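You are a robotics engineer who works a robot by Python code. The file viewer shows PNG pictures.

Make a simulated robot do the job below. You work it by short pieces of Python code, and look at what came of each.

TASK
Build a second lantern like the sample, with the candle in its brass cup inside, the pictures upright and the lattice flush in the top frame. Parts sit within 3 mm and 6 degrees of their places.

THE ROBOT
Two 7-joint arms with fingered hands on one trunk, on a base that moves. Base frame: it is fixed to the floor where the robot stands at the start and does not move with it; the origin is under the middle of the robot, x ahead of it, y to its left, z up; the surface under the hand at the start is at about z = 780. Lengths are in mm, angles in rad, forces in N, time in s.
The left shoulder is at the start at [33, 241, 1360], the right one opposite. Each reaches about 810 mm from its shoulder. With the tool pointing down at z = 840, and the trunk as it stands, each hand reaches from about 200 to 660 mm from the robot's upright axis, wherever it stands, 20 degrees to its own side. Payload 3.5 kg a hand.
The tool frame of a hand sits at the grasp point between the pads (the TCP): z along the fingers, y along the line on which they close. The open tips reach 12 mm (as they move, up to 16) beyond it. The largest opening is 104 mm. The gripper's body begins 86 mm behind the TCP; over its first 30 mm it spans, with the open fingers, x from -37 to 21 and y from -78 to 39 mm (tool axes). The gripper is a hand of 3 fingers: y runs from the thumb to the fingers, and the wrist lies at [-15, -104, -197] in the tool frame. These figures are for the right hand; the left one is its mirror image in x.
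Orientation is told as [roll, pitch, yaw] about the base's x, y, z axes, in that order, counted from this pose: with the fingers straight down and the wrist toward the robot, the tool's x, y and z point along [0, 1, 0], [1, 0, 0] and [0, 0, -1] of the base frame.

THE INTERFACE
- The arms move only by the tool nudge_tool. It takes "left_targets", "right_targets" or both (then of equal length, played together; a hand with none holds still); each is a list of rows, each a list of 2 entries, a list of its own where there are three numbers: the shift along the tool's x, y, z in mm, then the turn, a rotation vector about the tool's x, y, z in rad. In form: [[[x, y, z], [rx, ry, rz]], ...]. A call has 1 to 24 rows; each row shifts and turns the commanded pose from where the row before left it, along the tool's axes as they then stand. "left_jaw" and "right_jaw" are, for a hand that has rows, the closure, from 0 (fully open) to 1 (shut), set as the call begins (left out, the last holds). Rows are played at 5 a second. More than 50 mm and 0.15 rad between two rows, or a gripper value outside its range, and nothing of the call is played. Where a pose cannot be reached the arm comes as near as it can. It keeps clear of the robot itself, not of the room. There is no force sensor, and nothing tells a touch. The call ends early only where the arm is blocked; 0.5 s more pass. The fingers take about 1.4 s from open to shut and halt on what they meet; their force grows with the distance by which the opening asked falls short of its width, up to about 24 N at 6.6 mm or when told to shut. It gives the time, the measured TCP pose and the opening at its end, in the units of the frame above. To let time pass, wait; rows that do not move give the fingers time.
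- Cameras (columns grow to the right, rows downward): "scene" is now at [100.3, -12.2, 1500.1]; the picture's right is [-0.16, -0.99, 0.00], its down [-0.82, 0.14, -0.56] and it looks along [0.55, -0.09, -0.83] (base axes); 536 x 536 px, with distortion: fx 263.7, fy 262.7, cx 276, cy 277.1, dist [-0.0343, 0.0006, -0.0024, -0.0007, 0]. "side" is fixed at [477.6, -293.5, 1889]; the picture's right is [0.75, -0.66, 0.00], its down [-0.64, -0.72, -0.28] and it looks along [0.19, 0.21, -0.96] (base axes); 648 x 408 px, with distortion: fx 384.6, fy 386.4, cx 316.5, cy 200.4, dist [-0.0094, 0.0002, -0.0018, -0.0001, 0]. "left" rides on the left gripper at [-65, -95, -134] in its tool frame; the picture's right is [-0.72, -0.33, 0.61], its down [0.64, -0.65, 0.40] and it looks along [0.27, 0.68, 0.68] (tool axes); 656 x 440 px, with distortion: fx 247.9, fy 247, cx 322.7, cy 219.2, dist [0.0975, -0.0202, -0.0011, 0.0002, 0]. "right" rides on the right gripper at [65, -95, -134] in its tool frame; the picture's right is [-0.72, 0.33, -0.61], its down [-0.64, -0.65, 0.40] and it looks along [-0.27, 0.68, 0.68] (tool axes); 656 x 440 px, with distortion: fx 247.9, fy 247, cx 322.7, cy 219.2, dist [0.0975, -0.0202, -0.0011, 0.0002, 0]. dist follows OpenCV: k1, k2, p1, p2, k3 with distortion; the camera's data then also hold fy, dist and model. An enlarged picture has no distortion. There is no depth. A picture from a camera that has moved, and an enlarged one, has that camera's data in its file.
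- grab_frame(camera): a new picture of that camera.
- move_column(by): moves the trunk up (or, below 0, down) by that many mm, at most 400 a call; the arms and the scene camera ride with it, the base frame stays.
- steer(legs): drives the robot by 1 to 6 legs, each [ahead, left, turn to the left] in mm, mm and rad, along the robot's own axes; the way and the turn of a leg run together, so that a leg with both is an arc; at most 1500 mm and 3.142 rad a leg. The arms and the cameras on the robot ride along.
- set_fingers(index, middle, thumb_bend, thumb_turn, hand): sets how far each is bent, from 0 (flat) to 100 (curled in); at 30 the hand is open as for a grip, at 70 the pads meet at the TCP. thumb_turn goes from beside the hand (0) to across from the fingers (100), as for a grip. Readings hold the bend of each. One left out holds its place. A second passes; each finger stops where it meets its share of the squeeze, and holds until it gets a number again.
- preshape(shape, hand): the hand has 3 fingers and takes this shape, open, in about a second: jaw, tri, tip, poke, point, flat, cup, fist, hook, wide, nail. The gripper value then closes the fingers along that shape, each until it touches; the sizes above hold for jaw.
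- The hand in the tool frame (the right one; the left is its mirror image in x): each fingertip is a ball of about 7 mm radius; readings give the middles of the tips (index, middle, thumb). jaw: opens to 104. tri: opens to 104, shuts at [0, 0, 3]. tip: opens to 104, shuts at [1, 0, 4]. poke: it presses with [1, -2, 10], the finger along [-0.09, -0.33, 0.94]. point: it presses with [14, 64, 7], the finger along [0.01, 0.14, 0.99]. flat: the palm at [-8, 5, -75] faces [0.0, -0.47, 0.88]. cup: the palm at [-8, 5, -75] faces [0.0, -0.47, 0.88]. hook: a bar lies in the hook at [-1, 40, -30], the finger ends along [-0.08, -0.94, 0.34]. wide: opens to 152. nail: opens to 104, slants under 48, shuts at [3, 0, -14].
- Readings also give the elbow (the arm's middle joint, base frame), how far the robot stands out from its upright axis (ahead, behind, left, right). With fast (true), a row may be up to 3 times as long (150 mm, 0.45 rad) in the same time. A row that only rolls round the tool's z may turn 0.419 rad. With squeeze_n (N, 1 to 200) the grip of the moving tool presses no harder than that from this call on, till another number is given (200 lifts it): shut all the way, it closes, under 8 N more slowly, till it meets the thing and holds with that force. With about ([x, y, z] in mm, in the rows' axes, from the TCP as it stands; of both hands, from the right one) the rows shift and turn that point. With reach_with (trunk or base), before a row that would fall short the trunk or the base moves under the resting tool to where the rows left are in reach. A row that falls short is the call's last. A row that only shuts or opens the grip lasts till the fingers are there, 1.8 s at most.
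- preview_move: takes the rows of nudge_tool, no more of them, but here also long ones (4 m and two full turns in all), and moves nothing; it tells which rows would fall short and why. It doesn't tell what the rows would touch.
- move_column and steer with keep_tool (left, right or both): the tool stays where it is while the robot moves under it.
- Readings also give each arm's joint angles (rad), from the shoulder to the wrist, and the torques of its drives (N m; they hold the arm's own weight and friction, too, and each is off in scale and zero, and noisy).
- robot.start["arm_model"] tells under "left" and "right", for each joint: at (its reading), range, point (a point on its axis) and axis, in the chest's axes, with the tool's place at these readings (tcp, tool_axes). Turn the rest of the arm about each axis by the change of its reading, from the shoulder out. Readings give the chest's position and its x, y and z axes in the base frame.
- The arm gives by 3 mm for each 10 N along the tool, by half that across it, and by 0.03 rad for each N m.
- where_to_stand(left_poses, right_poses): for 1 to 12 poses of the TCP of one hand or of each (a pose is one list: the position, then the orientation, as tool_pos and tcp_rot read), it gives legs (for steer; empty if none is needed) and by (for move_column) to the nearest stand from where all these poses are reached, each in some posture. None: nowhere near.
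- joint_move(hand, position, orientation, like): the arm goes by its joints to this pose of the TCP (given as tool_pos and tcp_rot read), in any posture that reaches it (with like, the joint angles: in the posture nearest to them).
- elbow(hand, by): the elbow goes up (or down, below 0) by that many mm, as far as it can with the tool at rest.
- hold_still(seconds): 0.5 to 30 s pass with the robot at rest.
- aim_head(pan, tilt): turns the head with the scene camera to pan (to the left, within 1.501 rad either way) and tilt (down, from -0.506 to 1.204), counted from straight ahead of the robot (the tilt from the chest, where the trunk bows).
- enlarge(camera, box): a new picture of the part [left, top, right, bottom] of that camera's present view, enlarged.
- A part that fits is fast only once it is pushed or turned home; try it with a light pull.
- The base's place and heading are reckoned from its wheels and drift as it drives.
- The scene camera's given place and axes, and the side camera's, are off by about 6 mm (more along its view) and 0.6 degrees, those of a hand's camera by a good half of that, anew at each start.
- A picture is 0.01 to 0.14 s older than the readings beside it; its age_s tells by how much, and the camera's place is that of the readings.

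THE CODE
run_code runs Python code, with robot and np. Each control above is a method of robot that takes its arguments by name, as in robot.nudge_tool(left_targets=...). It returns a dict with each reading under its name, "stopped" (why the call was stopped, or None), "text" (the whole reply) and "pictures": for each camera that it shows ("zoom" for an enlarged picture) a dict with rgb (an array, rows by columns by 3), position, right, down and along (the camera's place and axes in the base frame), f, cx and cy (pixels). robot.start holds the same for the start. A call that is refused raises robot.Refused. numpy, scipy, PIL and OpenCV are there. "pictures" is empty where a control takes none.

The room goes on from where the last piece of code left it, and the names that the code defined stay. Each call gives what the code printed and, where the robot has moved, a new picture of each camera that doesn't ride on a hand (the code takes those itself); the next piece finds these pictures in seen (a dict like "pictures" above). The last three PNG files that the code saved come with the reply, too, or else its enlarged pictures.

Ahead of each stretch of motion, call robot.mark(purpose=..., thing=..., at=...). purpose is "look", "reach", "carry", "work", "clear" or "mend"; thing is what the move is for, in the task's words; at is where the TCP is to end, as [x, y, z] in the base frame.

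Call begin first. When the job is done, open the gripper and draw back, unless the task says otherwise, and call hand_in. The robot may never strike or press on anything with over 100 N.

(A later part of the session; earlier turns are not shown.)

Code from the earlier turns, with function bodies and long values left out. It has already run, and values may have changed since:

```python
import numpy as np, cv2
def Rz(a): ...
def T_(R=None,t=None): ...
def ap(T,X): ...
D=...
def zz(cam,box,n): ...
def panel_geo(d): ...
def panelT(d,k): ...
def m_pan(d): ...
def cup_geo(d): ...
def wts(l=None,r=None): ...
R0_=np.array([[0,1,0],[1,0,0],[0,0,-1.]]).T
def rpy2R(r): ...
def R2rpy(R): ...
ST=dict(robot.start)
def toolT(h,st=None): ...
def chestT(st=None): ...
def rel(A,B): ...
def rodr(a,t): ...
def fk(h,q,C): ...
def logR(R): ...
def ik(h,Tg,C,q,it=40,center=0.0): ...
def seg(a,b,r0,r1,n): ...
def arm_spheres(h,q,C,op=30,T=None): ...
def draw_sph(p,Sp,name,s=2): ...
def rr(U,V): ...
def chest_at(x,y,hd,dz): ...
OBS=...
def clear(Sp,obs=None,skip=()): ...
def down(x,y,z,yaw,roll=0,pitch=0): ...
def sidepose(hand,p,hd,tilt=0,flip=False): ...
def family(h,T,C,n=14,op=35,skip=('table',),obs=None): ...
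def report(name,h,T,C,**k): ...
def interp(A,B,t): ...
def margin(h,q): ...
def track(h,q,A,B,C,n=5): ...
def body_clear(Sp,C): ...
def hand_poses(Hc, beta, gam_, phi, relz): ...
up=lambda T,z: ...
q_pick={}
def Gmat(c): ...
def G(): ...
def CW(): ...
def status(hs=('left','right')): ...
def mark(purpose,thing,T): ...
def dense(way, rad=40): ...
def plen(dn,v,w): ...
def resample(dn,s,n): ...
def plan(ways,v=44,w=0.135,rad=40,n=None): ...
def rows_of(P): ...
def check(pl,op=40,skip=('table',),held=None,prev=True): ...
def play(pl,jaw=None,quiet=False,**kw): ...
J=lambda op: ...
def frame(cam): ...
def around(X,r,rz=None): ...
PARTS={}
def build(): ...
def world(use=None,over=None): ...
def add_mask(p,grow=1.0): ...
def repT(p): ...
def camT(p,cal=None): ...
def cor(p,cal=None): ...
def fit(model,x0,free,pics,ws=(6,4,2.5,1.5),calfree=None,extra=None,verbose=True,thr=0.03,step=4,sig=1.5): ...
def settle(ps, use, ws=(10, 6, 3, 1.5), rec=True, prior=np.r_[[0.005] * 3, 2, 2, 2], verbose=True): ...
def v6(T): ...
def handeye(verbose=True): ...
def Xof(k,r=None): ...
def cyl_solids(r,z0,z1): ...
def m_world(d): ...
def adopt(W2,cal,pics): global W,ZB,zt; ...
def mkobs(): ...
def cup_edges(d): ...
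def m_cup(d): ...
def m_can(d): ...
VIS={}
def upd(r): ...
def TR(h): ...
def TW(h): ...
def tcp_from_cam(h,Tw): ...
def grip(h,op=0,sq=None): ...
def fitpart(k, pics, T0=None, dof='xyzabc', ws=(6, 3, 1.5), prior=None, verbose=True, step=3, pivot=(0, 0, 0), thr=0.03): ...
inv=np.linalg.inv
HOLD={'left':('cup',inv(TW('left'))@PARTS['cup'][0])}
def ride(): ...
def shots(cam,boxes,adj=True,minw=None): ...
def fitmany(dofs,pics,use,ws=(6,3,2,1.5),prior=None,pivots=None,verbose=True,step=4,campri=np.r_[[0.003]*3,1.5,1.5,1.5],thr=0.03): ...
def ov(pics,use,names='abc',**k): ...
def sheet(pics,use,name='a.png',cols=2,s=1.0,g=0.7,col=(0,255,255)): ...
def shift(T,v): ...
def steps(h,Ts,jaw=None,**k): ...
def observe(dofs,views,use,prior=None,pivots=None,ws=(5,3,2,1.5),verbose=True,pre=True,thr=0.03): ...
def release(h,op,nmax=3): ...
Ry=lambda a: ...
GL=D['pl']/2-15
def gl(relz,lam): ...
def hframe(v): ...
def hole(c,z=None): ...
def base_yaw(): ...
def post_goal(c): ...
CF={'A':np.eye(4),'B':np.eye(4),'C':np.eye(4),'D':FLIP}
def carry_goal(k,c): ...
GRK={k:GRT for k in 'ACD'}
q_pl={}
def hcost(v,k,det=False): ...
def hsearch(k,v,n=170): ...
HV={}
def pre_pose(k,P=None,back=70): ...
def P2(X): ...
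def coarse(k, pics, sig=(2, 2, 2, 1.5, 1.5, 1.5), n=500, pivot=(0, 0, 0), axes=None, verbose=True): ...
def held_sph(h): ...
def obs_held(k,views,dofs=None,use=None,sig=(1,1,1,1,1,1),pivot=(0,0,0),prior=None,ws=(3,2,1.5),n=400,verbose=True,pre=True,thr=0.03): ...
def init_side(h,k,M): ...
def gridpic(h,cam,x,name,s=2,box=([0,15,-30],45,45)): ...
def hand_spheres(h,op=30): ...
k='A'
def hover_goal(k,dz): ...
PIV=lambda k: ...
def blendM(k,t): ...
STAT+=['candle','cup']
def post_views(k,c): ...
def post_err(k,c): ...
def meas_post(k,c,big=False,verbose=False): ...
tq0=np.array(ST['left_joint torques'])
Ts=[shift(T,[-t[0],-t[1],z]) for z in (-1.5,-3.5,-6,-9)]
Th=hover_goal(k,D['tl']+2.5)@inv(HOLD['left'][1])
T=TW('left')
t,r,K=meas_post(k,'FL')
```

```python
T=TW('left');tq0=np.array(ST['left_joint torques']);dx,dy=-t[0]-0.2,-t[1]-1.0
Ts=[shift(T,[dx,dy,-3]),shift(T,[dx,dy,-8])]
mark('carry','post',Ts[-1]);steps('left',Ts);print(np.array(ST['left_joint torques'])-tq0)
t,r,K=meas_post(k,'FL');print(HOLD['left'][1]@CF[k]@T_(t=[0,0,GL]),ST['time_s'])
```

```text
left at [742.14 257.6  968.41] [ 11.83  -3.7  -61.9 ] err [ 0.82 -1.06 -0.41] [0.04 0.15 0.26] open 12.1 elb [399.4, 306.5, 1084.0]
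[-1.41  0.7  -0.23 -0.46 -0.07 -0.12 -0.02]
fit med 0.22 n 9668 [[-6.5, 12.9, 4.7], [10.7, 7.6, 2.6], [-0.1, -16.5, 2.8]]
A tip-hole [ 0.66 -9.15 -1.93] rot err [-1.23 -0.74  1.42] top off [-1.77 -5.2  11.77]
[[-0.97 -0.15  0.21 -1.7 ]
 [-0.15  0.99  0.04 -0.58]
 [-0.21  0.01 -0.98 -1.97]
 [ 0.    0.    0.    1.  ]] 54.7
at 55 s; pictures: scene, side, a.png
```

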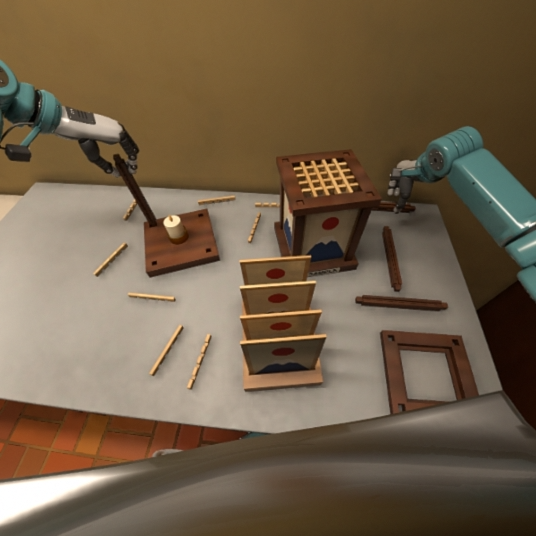

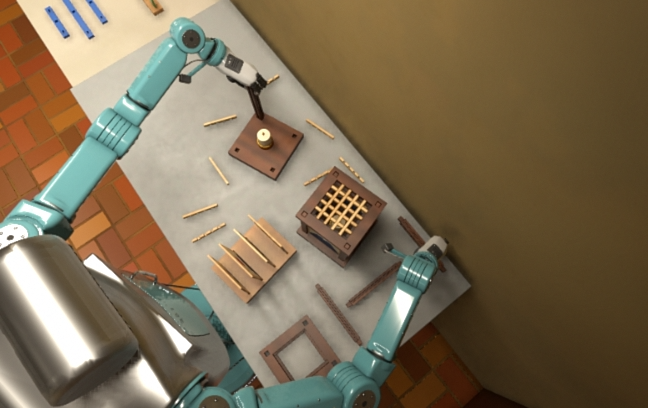

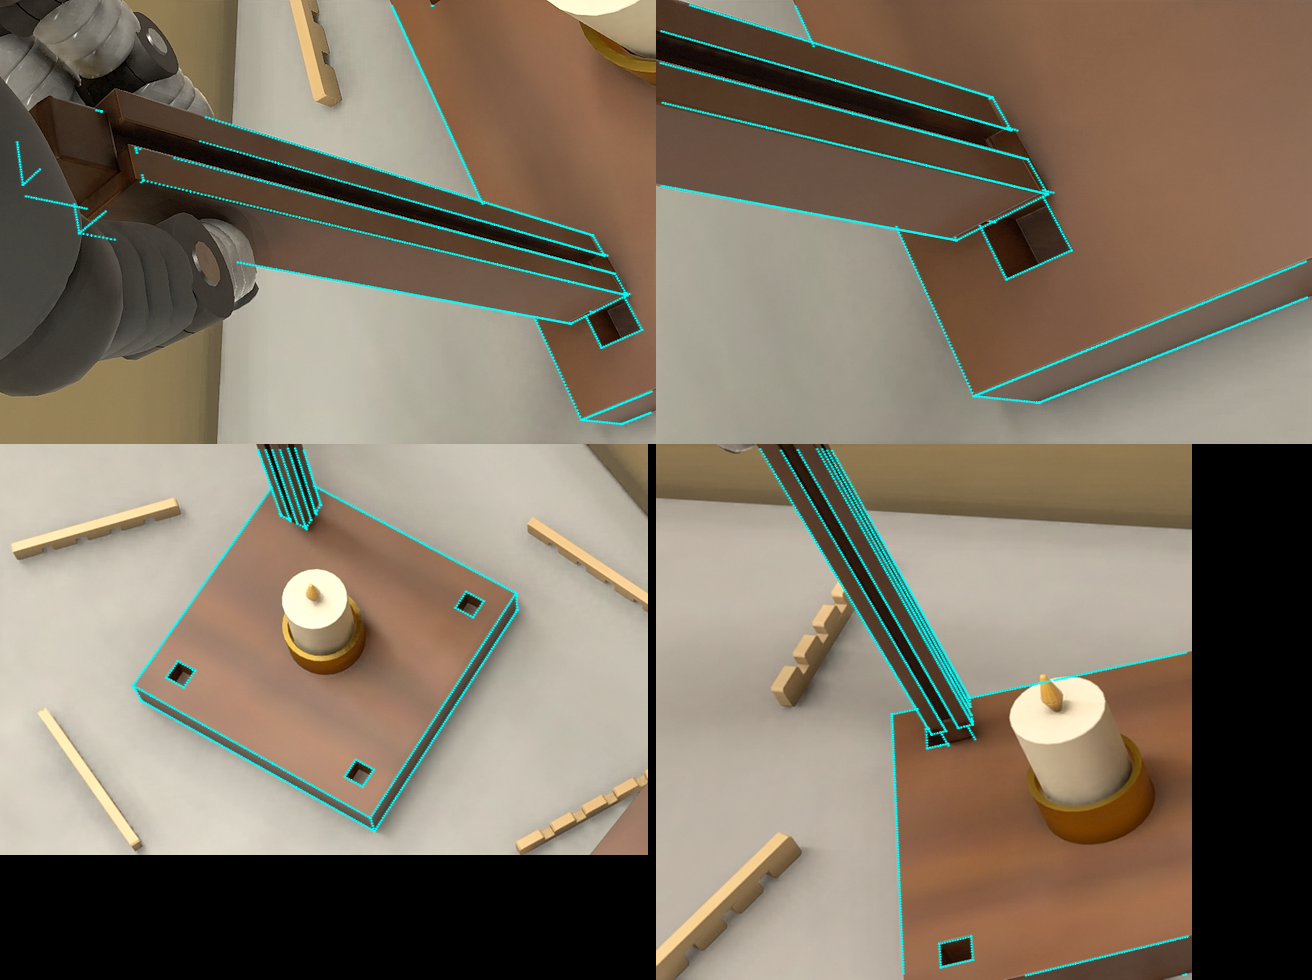

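```python
mark('mend','post',TW('left'))
r=upd(robot.set_fingers(middle=52,hand='left'));print(ST['left_fingertips'],ST['left_bend'],ST['left_opening'],ST['left_shape'],ST['time_s'])
t,r,K=meas_post(k,'FL');print(HOLD['left'][1]@CF[k]@T_(t=[0,0,GL]),ST['time_s'],np.array(ST['left_joint torques'])-tq0)
```

```text
[[-6.5, 11.7, 3.8], [11.1, 29.8, 3.8], [-0.1, -16.5, 2.8]] [66.0, 52.0, 64.0, 100.0] 14.7 fingers 55.8
fit med 0.22 n 9818 [[-6.5, 11.7, 3.8], [11.1, 29.8, 3.8], [-0.1, -16.5, 2.8]]
A tip-hole [ 0.58 -9.14  0.17] rot err [-1.39 -0.75  0.7 ] top off [-1.86 -4.67 13.86]
[[-0.96 -0.17  0.21 -0.94]
 [-0.16  0.99  0.04 -0.76]
 [-0.21  0.   -0.98 -3.99]
 [ 0.    0.    0.    1.  ]] 55.8 [-1.12  0.24 -0.08 -0.47 -0.08 -0.08  0.  ]
at 56 s; pictures: scene, side, a.png
```

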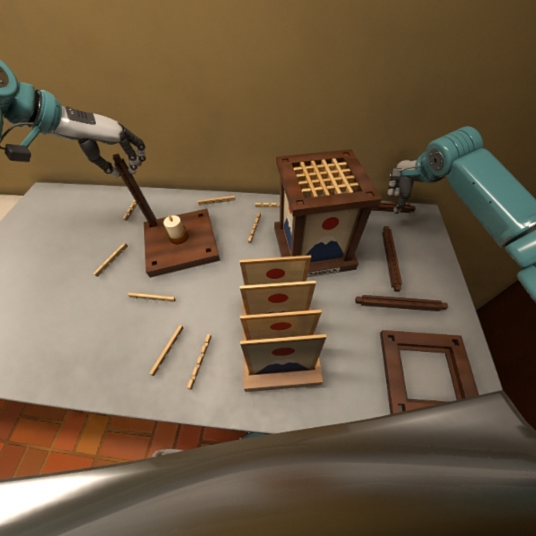

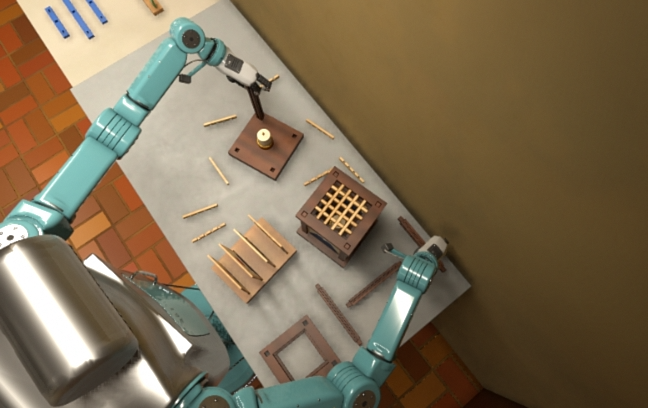

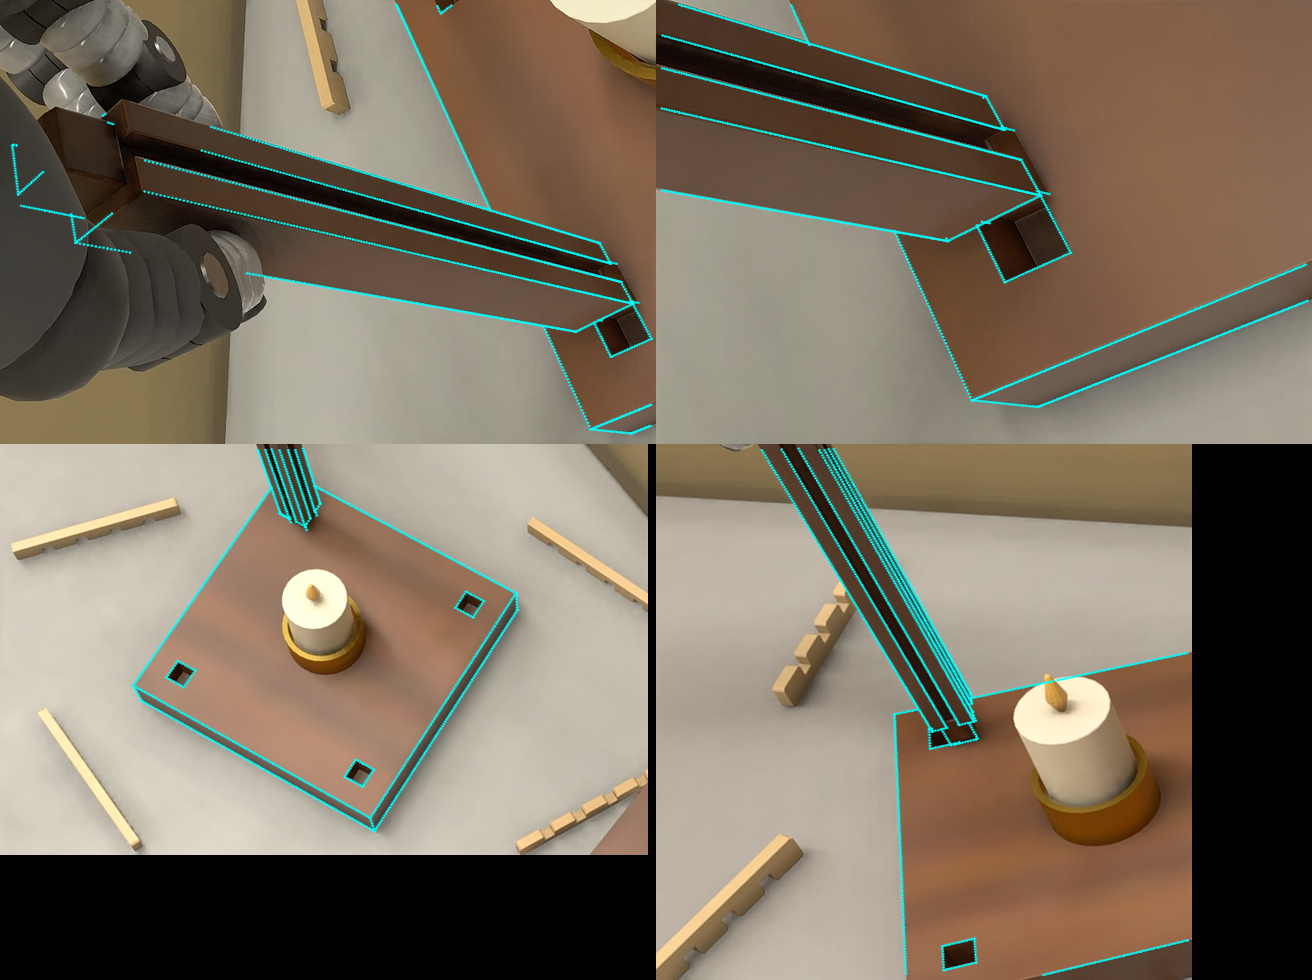

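```python
Th=hover_goal(k,D['tl']+3.5)@inv(HOLD['left'][1]);T=TW('left')
mark('carry','post',Th);steps('left',[shift(T,[0,0,3.5]),shift(interp(T,Th,.5),[0,0,1.7]),Th])
t,r,K=meas_post(k,'FL');print(HOLD['left'][1]@CF[k]@T_(t=[0,0,GL]),ST['time_s'])
```

```text
left at [743.54 263.19 970.71] [ 11.95  -2.44 -62.59] err [ 0.68 -0.53 -1.59] [-0.21 -0.06  0.2 ] open 14.8 elb [403.1, 304.9, 1093.0]
fit med 0.23 n 10576 [[-6.5, 11.7, 3.8], [11.4, 30.8, 3.6], [-0.1, -16.5, 2.8]]
A tip-hole [-0.27 -0.29  2.08] rot err [ 0.12 -0.11 -0.31] top off [-0.64 -0.67 15.83]
[[-0.96 -0.17  0.21 -1.06]
 [-0.17  0.98  0.04 -0.69]
 [-0.21  0.01 -0.98 -3.77]
 [ 0.    0.    0.    1.  ]] 56.6
at 57 s; pictures: scene, side, a.png
```

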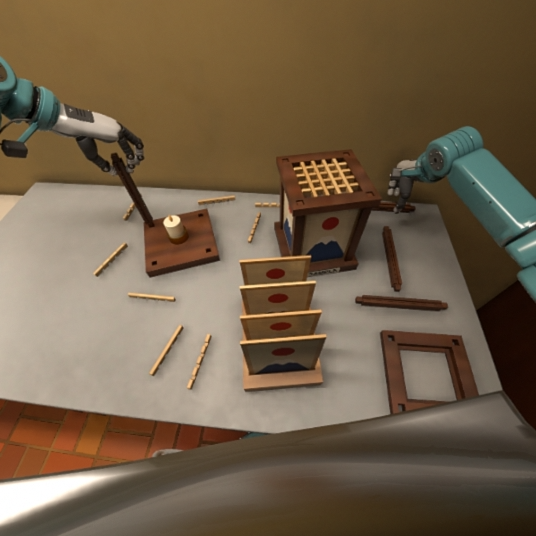

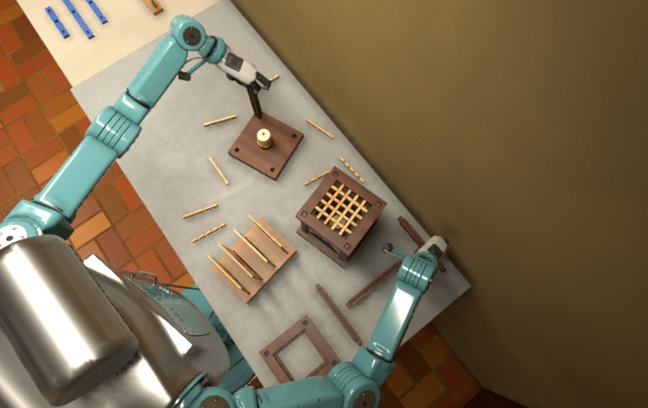

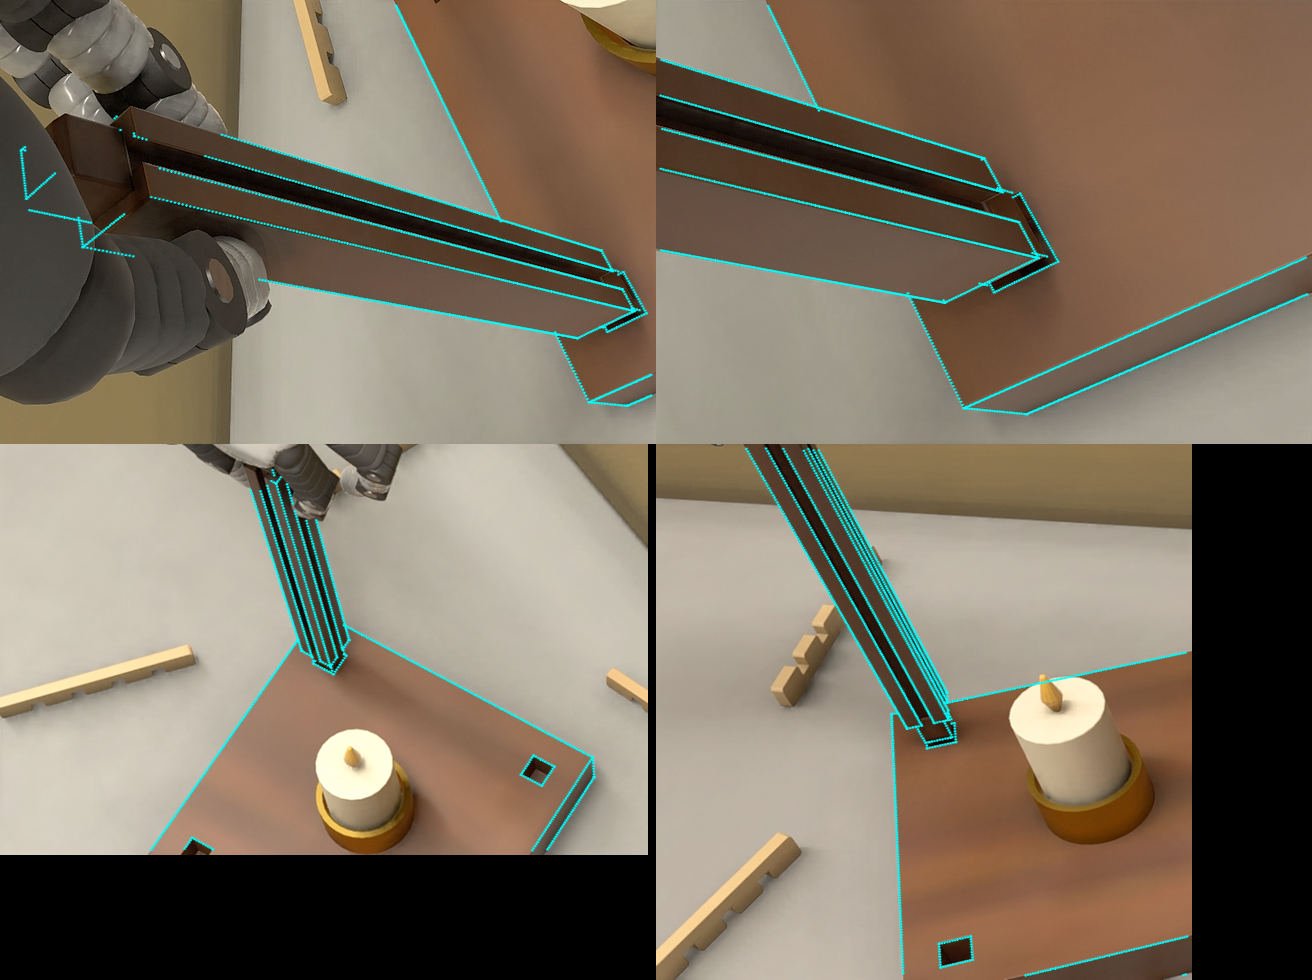

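```python
T=TW('left');tq0=np.array(ST['left_joint torques'])
Ts=[shift(T,[0.3,0.4,z]) for z in (-2.5,-6,-11,-15,-18,-20)]
mark('work','post',Ts[-1]);steps('left',Ts);print(np.array(ST['left_joint torques'])-tq0)
t,r,K=meas_post(k,'FL');print(HOLD['left'][1]@CF[k]@T_(t=[0,0,GL]),ST['time_s'],TW('left')[:3,3]-Ts[-1][:3,3])
```

```text
left at [741.75 263.51 952.51] [ 11.95  -2.44 -62.59] err [-0.83 -0.11  1.39] [-0.05  0.08  0.08] open 14.7 elb [401.4, 303.5, 1085.5]
[-1.54  0.98 -0.02 -0.26 -0.06 -0.08 -0.02]
fit med 0.23 n 9585 [[-6.5, 11.7, 3.8], [11.4, 30.8, 3.6], [-0.1, -16.5, 2.8]]
A tip-hole [  0.19   0.05 -16.39] rot err [-0.34 -0.18 -0.65] top off [-0.39  1.14 -2.64]
[[-0.96 -0.18  0.21 -0.51]
 [-0.17  0.98  0.04 -0.55]
 [-0.21 -0.   -0.98 -4.79]
 [ 0.    0.    0.    1.  ]] 58.8 [-0.42  1.21  0.41]
at 59 s; pictures: scene, side, a.png
```

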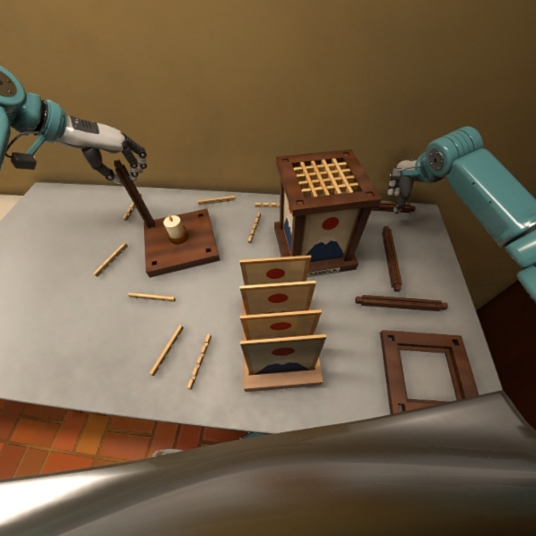

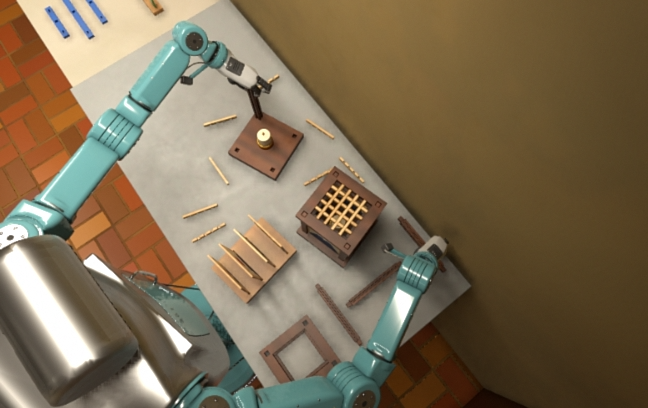

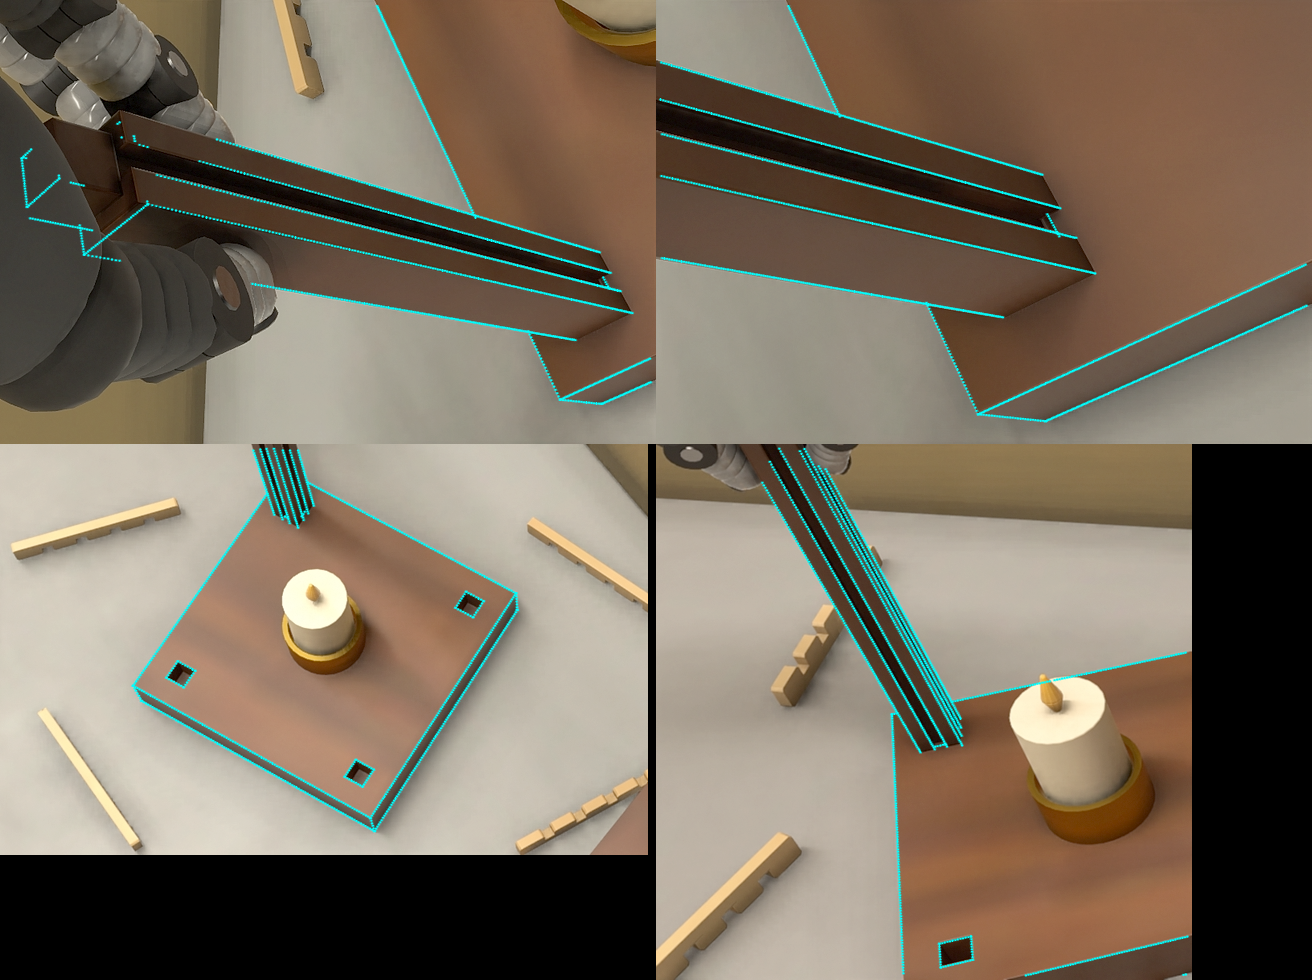

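```python
mark('work','post',TW('left'))
Tv=TW('left')
r=upd(robot.set_fingers(index=75,thumb_bend=75,hand='left'));print(ST['left_fingertips'],ST['left_bend'],ST['left_opening'],ST['time_s'])
T=Tv;VIS['left']=Tv
steps('left',[shift(T,[0.2,-0.8,z]) for z in (-2.5,-5,-5)]);print('press',np.array(ST['left_joint torques'])-tq0)
HOLD.clear();PARTS[k][0]=hover_goal(k,0)
K=observe({k:'xyzabc','base':'xyc'},post_views(k,'FL'),STAT,prior={k:1,'base':.5},ws=(4,2.5,1.5),verbose=False);post_err(k,'FL');print(TW('left')[:3,3],ST['left_fingertips'])
zp=TW('left')[2,3]
T=TW('left');steps('left',[shift(T,[0,0,z]) for z in (3.5,7)]);print('pull',np.array(ST['left_joint torques'])-tq0)
K2=observe({k:'xyzabc','base':'xyzabc'},post_views(k,'FL'),STAT,prior={k:2,'base':1},ws=(8,4,2.5,1.5),verbose=False);post_err(k,'FL');print(TW('left')[:3,3],PARTS['base'][0][:3,2:])
sheet([K[1],K2[1],K[-3],K2[-3]],None,g=.55)
```

```text
[[-6.3, 12.0, 3.5], [11.4, 30.8, 3.6], [0.7, -14.4, 3.8]] [66.0, 52.0, 68.0, 100.0] 11.8 59.7
left at [744.15 262.51 951.31] [ 12.06  -2.44 -62.53] err [ 1.78 -1.52  4.78] [ 0.02 -0.01  0.11] open 11.7 elb [399.2, 305.5, 1083.9]
press [-4.72  0.5  -1.1  -1.41 -0.36 -0.46  0.01]
A tip-hole [ -0.18  -0.11 -13.54] rot err [ 0.45  0.33 -1.37] top off [ 0.88 -1.57  0.21]
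[742.83 263.55 950.9 ] [[-6.3, 12.0, 3.5], [11.4, 30.8, 3.6], [0.7, -14.4, 3.8]]
left at [743.65 263.2  954.71] [ 12.    -2.38 -62.42] err [ 0.82 -0.35 -3.18] [0.02 0.29 0.2 ] open 12.1 elb [403.1, 301.3, 1085.5]
pull [1.02 0.1  0.55 0.46 0.22 0.   0.02]
A tip-hole [  0.02  -0.08 -11.54] rot err [ 0.19  0.52 -3.75] top off [ 1.67 -0.74  2.21]
[743.62 264.14 954.54] [[  0.   699.49]
 [ -0.   182.6 ]
 [  1.   779.11]]
at 62 s; pictures: scene, side, a.png
```

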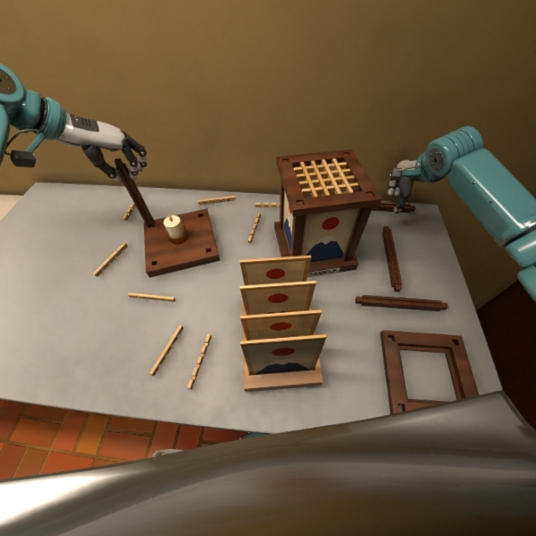

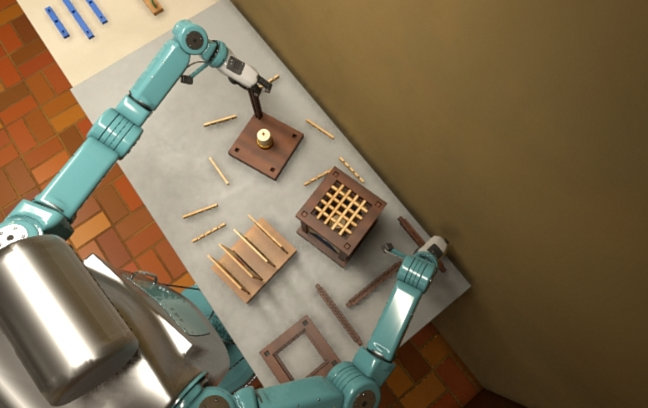

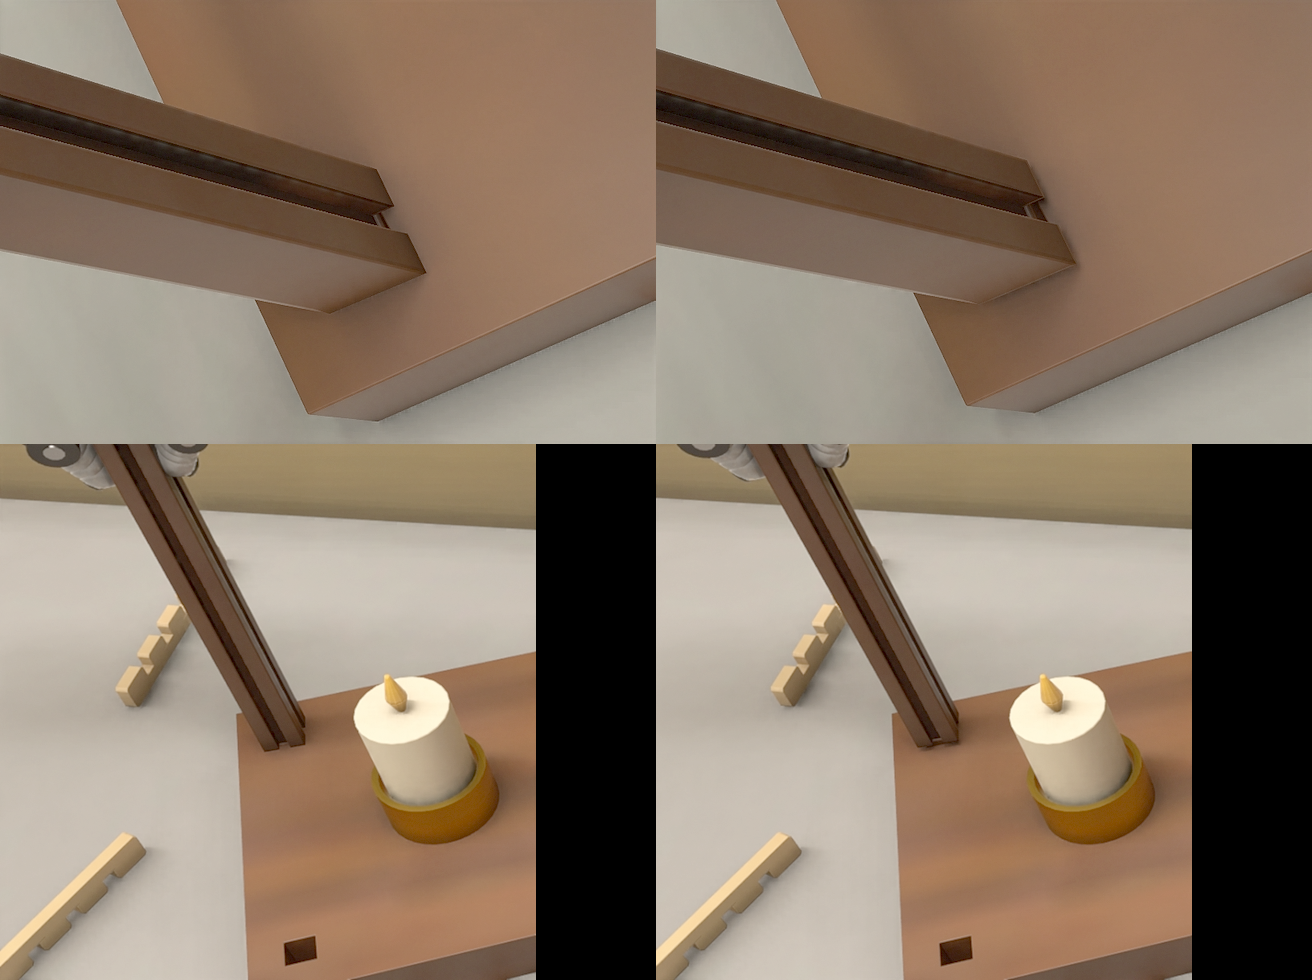

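```python
HOLD['left']=(k,inv(TW('left'))@PARTS[k][0])
Th=hover_goal(k,0)@inv(HOLD['left'][1]);T=TW('left')
mark('work','post',Th);steps('left',[shift(Th,[0,0,1.2]),shift(Th,[0,0,-2])])
HOLD.clear();PARTS[k][0]=hover_goal(k,0)
K=observe({k:'xyabc'},post_views(k,'FL'),STAT+['base'],prior={k:1.5},ws=(6,4,2.5,1.5),verbose=False,pivots={k:(0,0,-85)});post_err(k,'FL')
mark('clear','post',shift(Th,[0,0,60]));release('left',46)
K=observe({k:'xyzabc'},post_views(k,'FL'),STAT+['base'],prior={k:1.5,k+'.z':.3},ws=(6,4,2.5,1.5),verbose=False,pivots={k:(0,0,-85)});post_err(k,'FL')
sheet([K[0],K[1]],[k]);print(ST['left_fingertips'],ST['left_shape'])
```

```text
left at [742.95 261.61 951.71] [ 12.52  -2.56 -59.21] err [ 0.88 -3.28  1.38] [ 0.29  0.02 -0.36] open 12.0 elb [393.7, 308.2, 1072.5]
A tip-hole [  0.06  -0.01 -13.76] rot err [ 0.23 -0.04 -2.89] top off [-0.1  -0.76 -0.  ]
left opening 48.6 tries 1 t 65.4
A tip-hole [  0.12  -0.05 -13.91] rot err [ 0.11 -0.13 -2.95] top off [-0.31 -0.41 -0.16]
[[-6.0, 29.8, 3.7], [11.5, 33.8, 3.7], [-0.4, -31.8, 3.4]] jaw
at 65 s; pictures: scene, side, a.png
```

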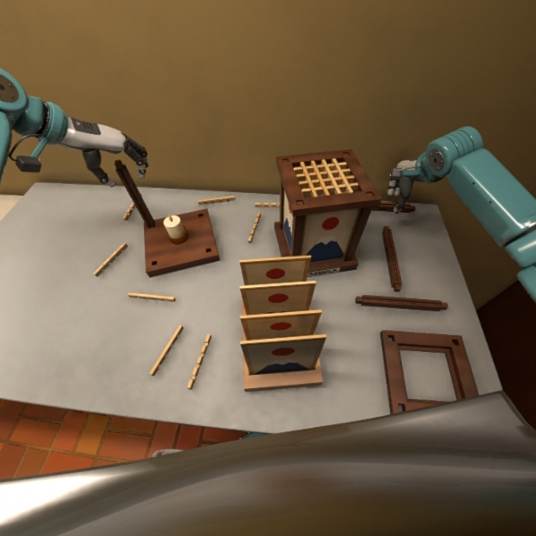

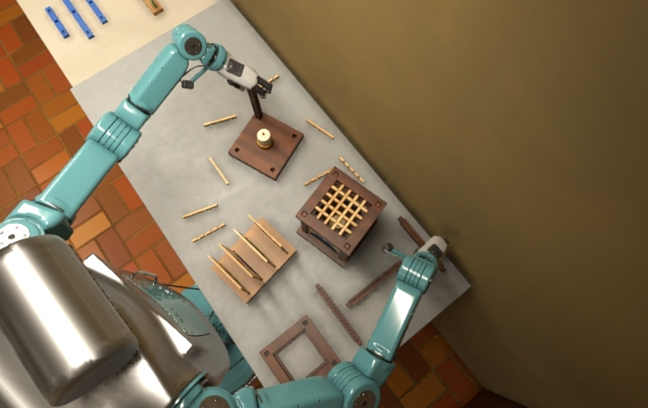

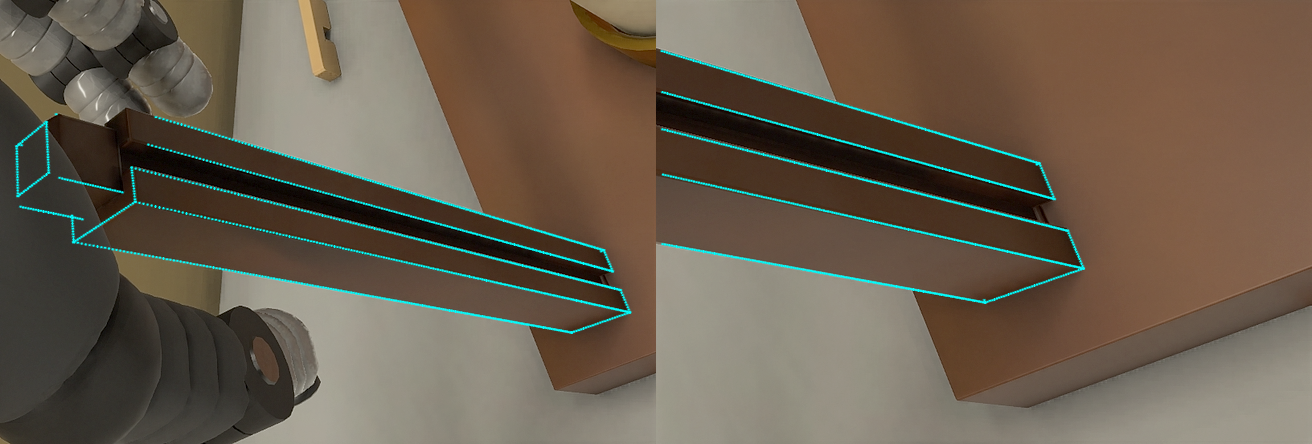

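```python
OBS['postFL']=(PARTS['A'][0],(-9,9,-9,9,-86,100));STAT+=['A']
GL=D['pl']/2-17
def gl(relz,lam): return T_(Rz(np.radians(relz+90))@R0_@Ry(lam)@Rz(np.radians(-10.5)),[0,0,GL])@T_(t=[3,1,-3.5])
JOB={'D':('FR',0,24),'C':('NR',-90,0),'B':('NL',0,0)}
C=CW();qr0=np.array(ST['right_joint angles']);ql0=np.array(ST['left_joint angles'])
placeT={k:carry_goal(k,c)@gl(r,l) for k,(c,r,l) in JOB.items()};pickT={k:PARTS[k][0]@CF[k]@GRK[k] for k in JOB}
for k in JOB:
    q_pick[k],_,e=track('right',qr0,fk('right',qr0,C)[0],pickT[k],C,8);q_pl[k],_,e2=track('left',ql0,fk('left',ql0,C)[0],placeT[k],C,8)
    print(k,placeT[k][:3,3],np.degrees(R2rpy(placeT[k][:3,:3])),q_pl[k],'%.1f %.1f'%(e,e2))
_h=hcost
def hcost(v,k,det=False):
    P=hframe(v);Tl=P@gl(*JOB[k][1:]);tq=abs(np.cross(P[:3,2],[0,0,1])@Tl[:3,1])
    if det: print('torque share %.2f'%tq)
    return _h(v,k,det)+10*max(0,tq-0.3)
HV['D']=hsearch('D',[680,0,1120,30,130,-100],220);HV['B']=hsearch('B',[650,-50,1130,35,155,-99],220);HV['C']=hsearch('C',[668,-76,1131,45,160,-39],220)
```

```text
D [782.09 141.32 961.39] [ 23.64  -4.25 -62.37] [ 1.32  0.23 -0.66  1.02  1.04 -1.18 -0.95] 0.0 0.0
C [657.67 104.6  960.42] [ 0.    0.   28.52] [ 1.17  0.16 -0.8   1.67  0.25 -1.95  1.06] 0.0 0.0
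B [617.86 226.96 960.58] [ 0.    0.   28.52] [ 1.05  0.51 -0.65  1.91  0.43 -1.91  0.96] 0.0 0.0
torque share 0.30
D [ 703. -100. 1250.   50.   91. -166.] J 3.78 tr 2.76 0.99 e 0.0 0.0 clr 94 body 102 hh 69 mg 0.40 [ 1.08  0.18 -0.78  2.11 -0.85 -1.57  1.44] [ 1.55  0.02 -0.39  1.32  1.23 -1.11 -0.22] [ 473. -297.  991.] [ 435.  215. 1127.]
torque share 0.26
B [ 662.  -28. 1161.   33.  142. -110.] J 2.44 tr 1.69 0.75 e 0.0 0.0 clr 70 body 113 hh 90 mg 0.36 [ 0.66  0.39 -0.46  2.15  0.09 -0.66  1.5 ] [ 1.51  0.19 -0.64  1.94  0.66 -1.64  0.9 ] [ 391. -380.  919.] [ 423.  259. 1112.]
torque share 0.19
C [ 667. -142. 1129.   48.  169.  -36.] J 2.25 tr 1.36 0.89 e 0.0 0.0 clr 62 body 52 hh 68 mg 0.41 [ 1.41  0.54 -0.56  1.04  2.   -1.59 -0.26] [ 1.5   0.01 -1.1   2.    0.13 -1.48  0.84] [ 500. -403. 1095.] [ 434.  195. 1099.]
at 65 s; pictures: none, as the robot has not moved
```

```python
for kk in ('C','B'):
    for lam in (-25,-12,0,12):
        T=shift(carry_goal(kk,JOB[kk][0]),[0,0,40])@gl(JOB[kk][1],lam);f=family('left',T,C,n=10)
        print(kk,lam,[(int(e[2]),round(margin('left',q),2)) for e,c,q in f])
k='D'
K=observe({'D':'xyc'},{'right':['D','sample','C'],'left':['A','base']},STAT+['base','C'],prior={'D':1})
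handeye();print(TW('right')[:3,3],TR('right')[:3,3]);sheet(K[:2],['D','C','sample'])
pickT['D']=PARTS['D'][0]@CF['D']@GRK['D']@T_(t=[0,-15.5,0]);Tp=pickT['D']
Tpre=pre_pose('D');print(Tpre[:3,3],np.degrees(R2rpy(Tpre[:3,:3])),np.degrees(R2rpy((hframe(HV['D'])@GRK['D'])[:3,:3])))
T=TW('left')
pl=plan({'left':[shift(T,[0,0,75]),Tpre],'right':[shift(Tp,[0,0,30]),Tp]},rad={'left':30,'right':10})
check(pl,op=50)
```

```text
C -25 [(965, np.float64(0.03)), (966, np.float64(0.03)), (967, np.float64(0.01)), (967, np.float64(0.0)), (968, np.float64(0.0)), (979, np.float64(0.18)), (980, np.float64(0.19)), (992, np.float64(0.22)), (1056, np.float64(0.43))]
C -12 [(973, np.float64(0.05)), (975, np.float64(0.07)), (977, np.float64(0.02)), (978, np.float64(0.0)), (978, np.float64(0.0)), (978, np.float64(0.01)), (978, np.float64(0.01)), (980, np.float64(0.02)), (1068, np.float64(0.22)), (1073, np.float64(0.24))]
C 0 [(987, np.float64(0.01)), (987, np.float64(0.01)), (988, np.float64(0.0)), (988, np.float64(0.0)), (988, np.float64(0.0)), (988, np.float64(0.0)), (988, np.float64(0.0)), (1061, np.float64(0.03)), (1074, np.float64(0.06)), (1080, np.float64(0.08))]
C 12 [(997, np.float64(0.0)), (997, np.float64(0.0)), (997, np.float64(0.0)), (997, np.float64(0.03)), (997, np.float64(0.01)), (997, np.float64(0.01)), (997, np.float64(0.0)), (1123, np.float64(0.05)), (1135, np.float64(0.08)), (1191, np.float64(0.25))]
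B -25 [(946, np.float64(0.01)), (947, np.float64(0.05)), (960, np.float64(0.13)), (980, np.float64(0.02)), (981, np.float64(0.02)), (987, np.float64(0.0)), (1000, np.float64(0.32)), (1024, np.float64(0.41)), (1109, np.float64(0.55))]
B -12 [(967, np.float64(0.0)), (969, np.float64(0.01)), (970, np.float64(0.02)), (973, np.float64(0.03)), (973, np.float64(0.01)), (979, np.float64(0.03)), (980, np.float64(0.03)), (982, np.float64(0.01)), (998, np.float64(0.09)), (1197, np.float64(0.57))]
B 0 [(970, np.float64(0.04)), (971, np.float64(0.05)), (972, np.float64(0.06)), (972, np.float64(0.05)), (979, np.float64(0.01)), (980, np.float64(0.01)), (1078, np.float64(0.16)), (1122, np.float64(0.29)), (1162, np.float64(0.41))]
B 12 [(965, np.float64(0.02)), (966, np.float64(0.05)), (966, np.float64(0.05)), (969, np.float64(0.09)), (971, np.float64(0.06)), (973, np.float64(0.03)), (976, np.float64(0.0)), (1102, np.float64(0.06)), (1123, np.float64(0.11)), (1263, np.float64(0.52))]
  ri:926/943(0.40) ri:3/36(0.17) ri:69/170(0.13) le:913/1008(0.30) le:1249/1265(0.20)
  D.x=-0.24(0.20)  D.y=0.43(0.30)  D.c=-0.11(0.09)
   right adj [-0.06  0.03 -0.03] [ 0.83 -0.87  2.23] sd 0.48
   left adj [-0.05  0.01  0.19] [0.41 0.51 0.04] sd 0.15
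left [-0.01 -0.08 -0.17] [ 0.93 -0.01  2.35] sd [0.38 0.32 0.58]
right [-0.18  0.18 -0.06] [-0.31 -1.52 -1.19] sd [0.37 0.43 0.55]
scene [-0.09 -0.31 -0.12] [ 1.04  8.76 -4.68] sd [0.47 0.44 0.67]
G1 [-0.02 -0.01 -0.15] [-1.56  1.57  0.09] rms [0.05 0.05 0.06 0.6  0.48 0.62]
[ 805.15 -374.26  838.18] [ 803.61 -373.74  838.47]
[ 702.36    9.53 1341.57] [ -3.51 -48.83 -52.64] [ 74.45 -48.37 -68.53]
left 13 rows; clear (14.5, 'postFL', 33, 0) held - ikerr 0.0 margin 0.48 elbow z 1080 [ 1.68  0.11 -0.35  1.2   1.36 -1.18 -0.28]
right 13 rows; clear (5.7, 'wall', 19, 7) held - ikerr 0.0 margin 0.86 elbow z 1001 [ 0.96  0.66 -0.64  1.09  0.61 -1.01  0.46]
every row is in reach
at 65 s; pictures: scene, side, a.png
```

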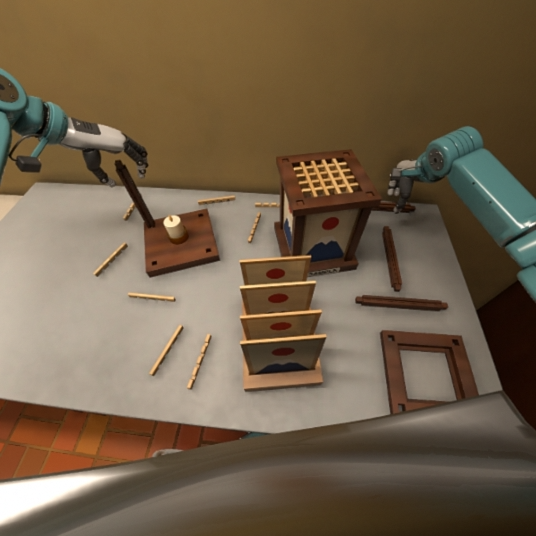

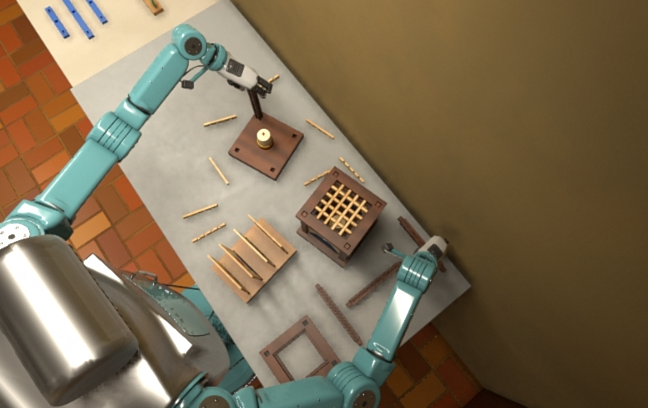

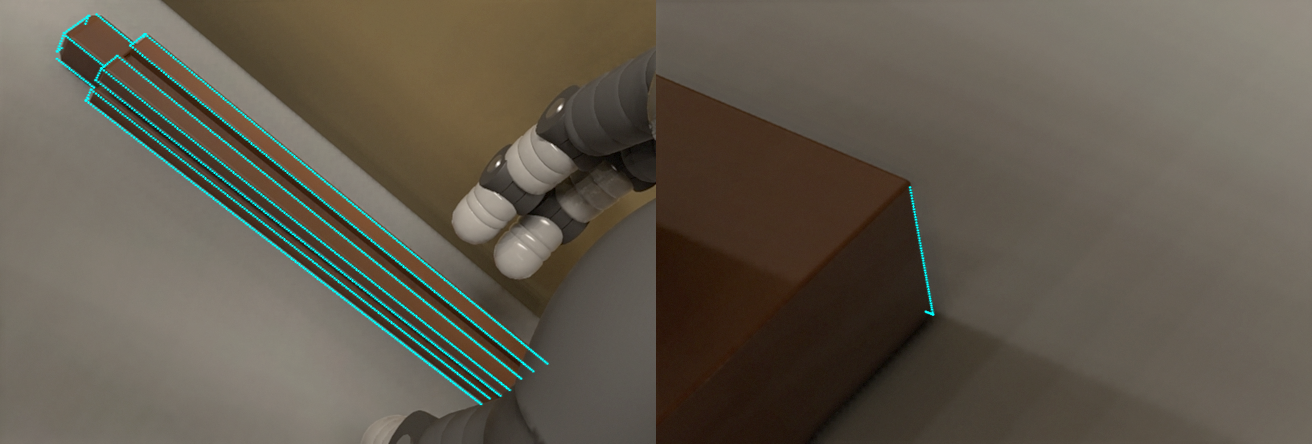

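```python
Tp=PARTS['D'][0]@CF['D']@GRK['D']@T_(t=[0,-14.5,0])
pl=plan({'left':[shift(T,[0,0,75]),Tpre],'right':[shift(Tp,[0,0,30]),Tp]},rad={'left':30,'right':10})
mark('reach','post',Tp);play(pl)
K=observe({'D':'xyc'},{'right':['D',ap(Tp,around([0,20,0],25)),'sample','C']},STAT+['base','C'],prior={'D':1})
print(inv(TW('right'))@PARTS['D'][0],ST['right_fingertips']);sheet(K[:2],['D'],g=.55)
```

```text
left at [ 704.25   10.12 1339.6 ] [ -3.91 -48.84 -51.83] err [ 1.9   0.59 -1.97] [-0.17  0.2   0.51] open 46.1 elb [431.9, 248.7, 1169.4]
right at [ 816.62 -373.5   792.77] [-0.31 -0.3  -4.91] err [-2.54  0.43 -0.47] [-0.33 -0.27 -0.04] open 53.8 elb [440.0, -443.8, 996.6]
  ri:719/791(0.37) ri:755/873(0.48) ri:153/251(0.49)
  D.x=-0.36(0.14)  D.y=0.10(0.25)  D.c=0.17(0.16)
   right adj [-0.11  0.   -0.04] [-0.31  0.17  0.92] sd 0.33
[[-0.01 -0.   -1.   20.01]
 [ 0.01 -1.    0.   15.18]
 [-1.   -0.01  0.01  5.13]
 [ 0.    0.    0.    1.  ]] [[5.3, 34.3, 4.1], [-11.0, 32.6, 3.3], [0.1, -35.1, 2.9]]
at 69 s; pictures: scene, side, a.png
```

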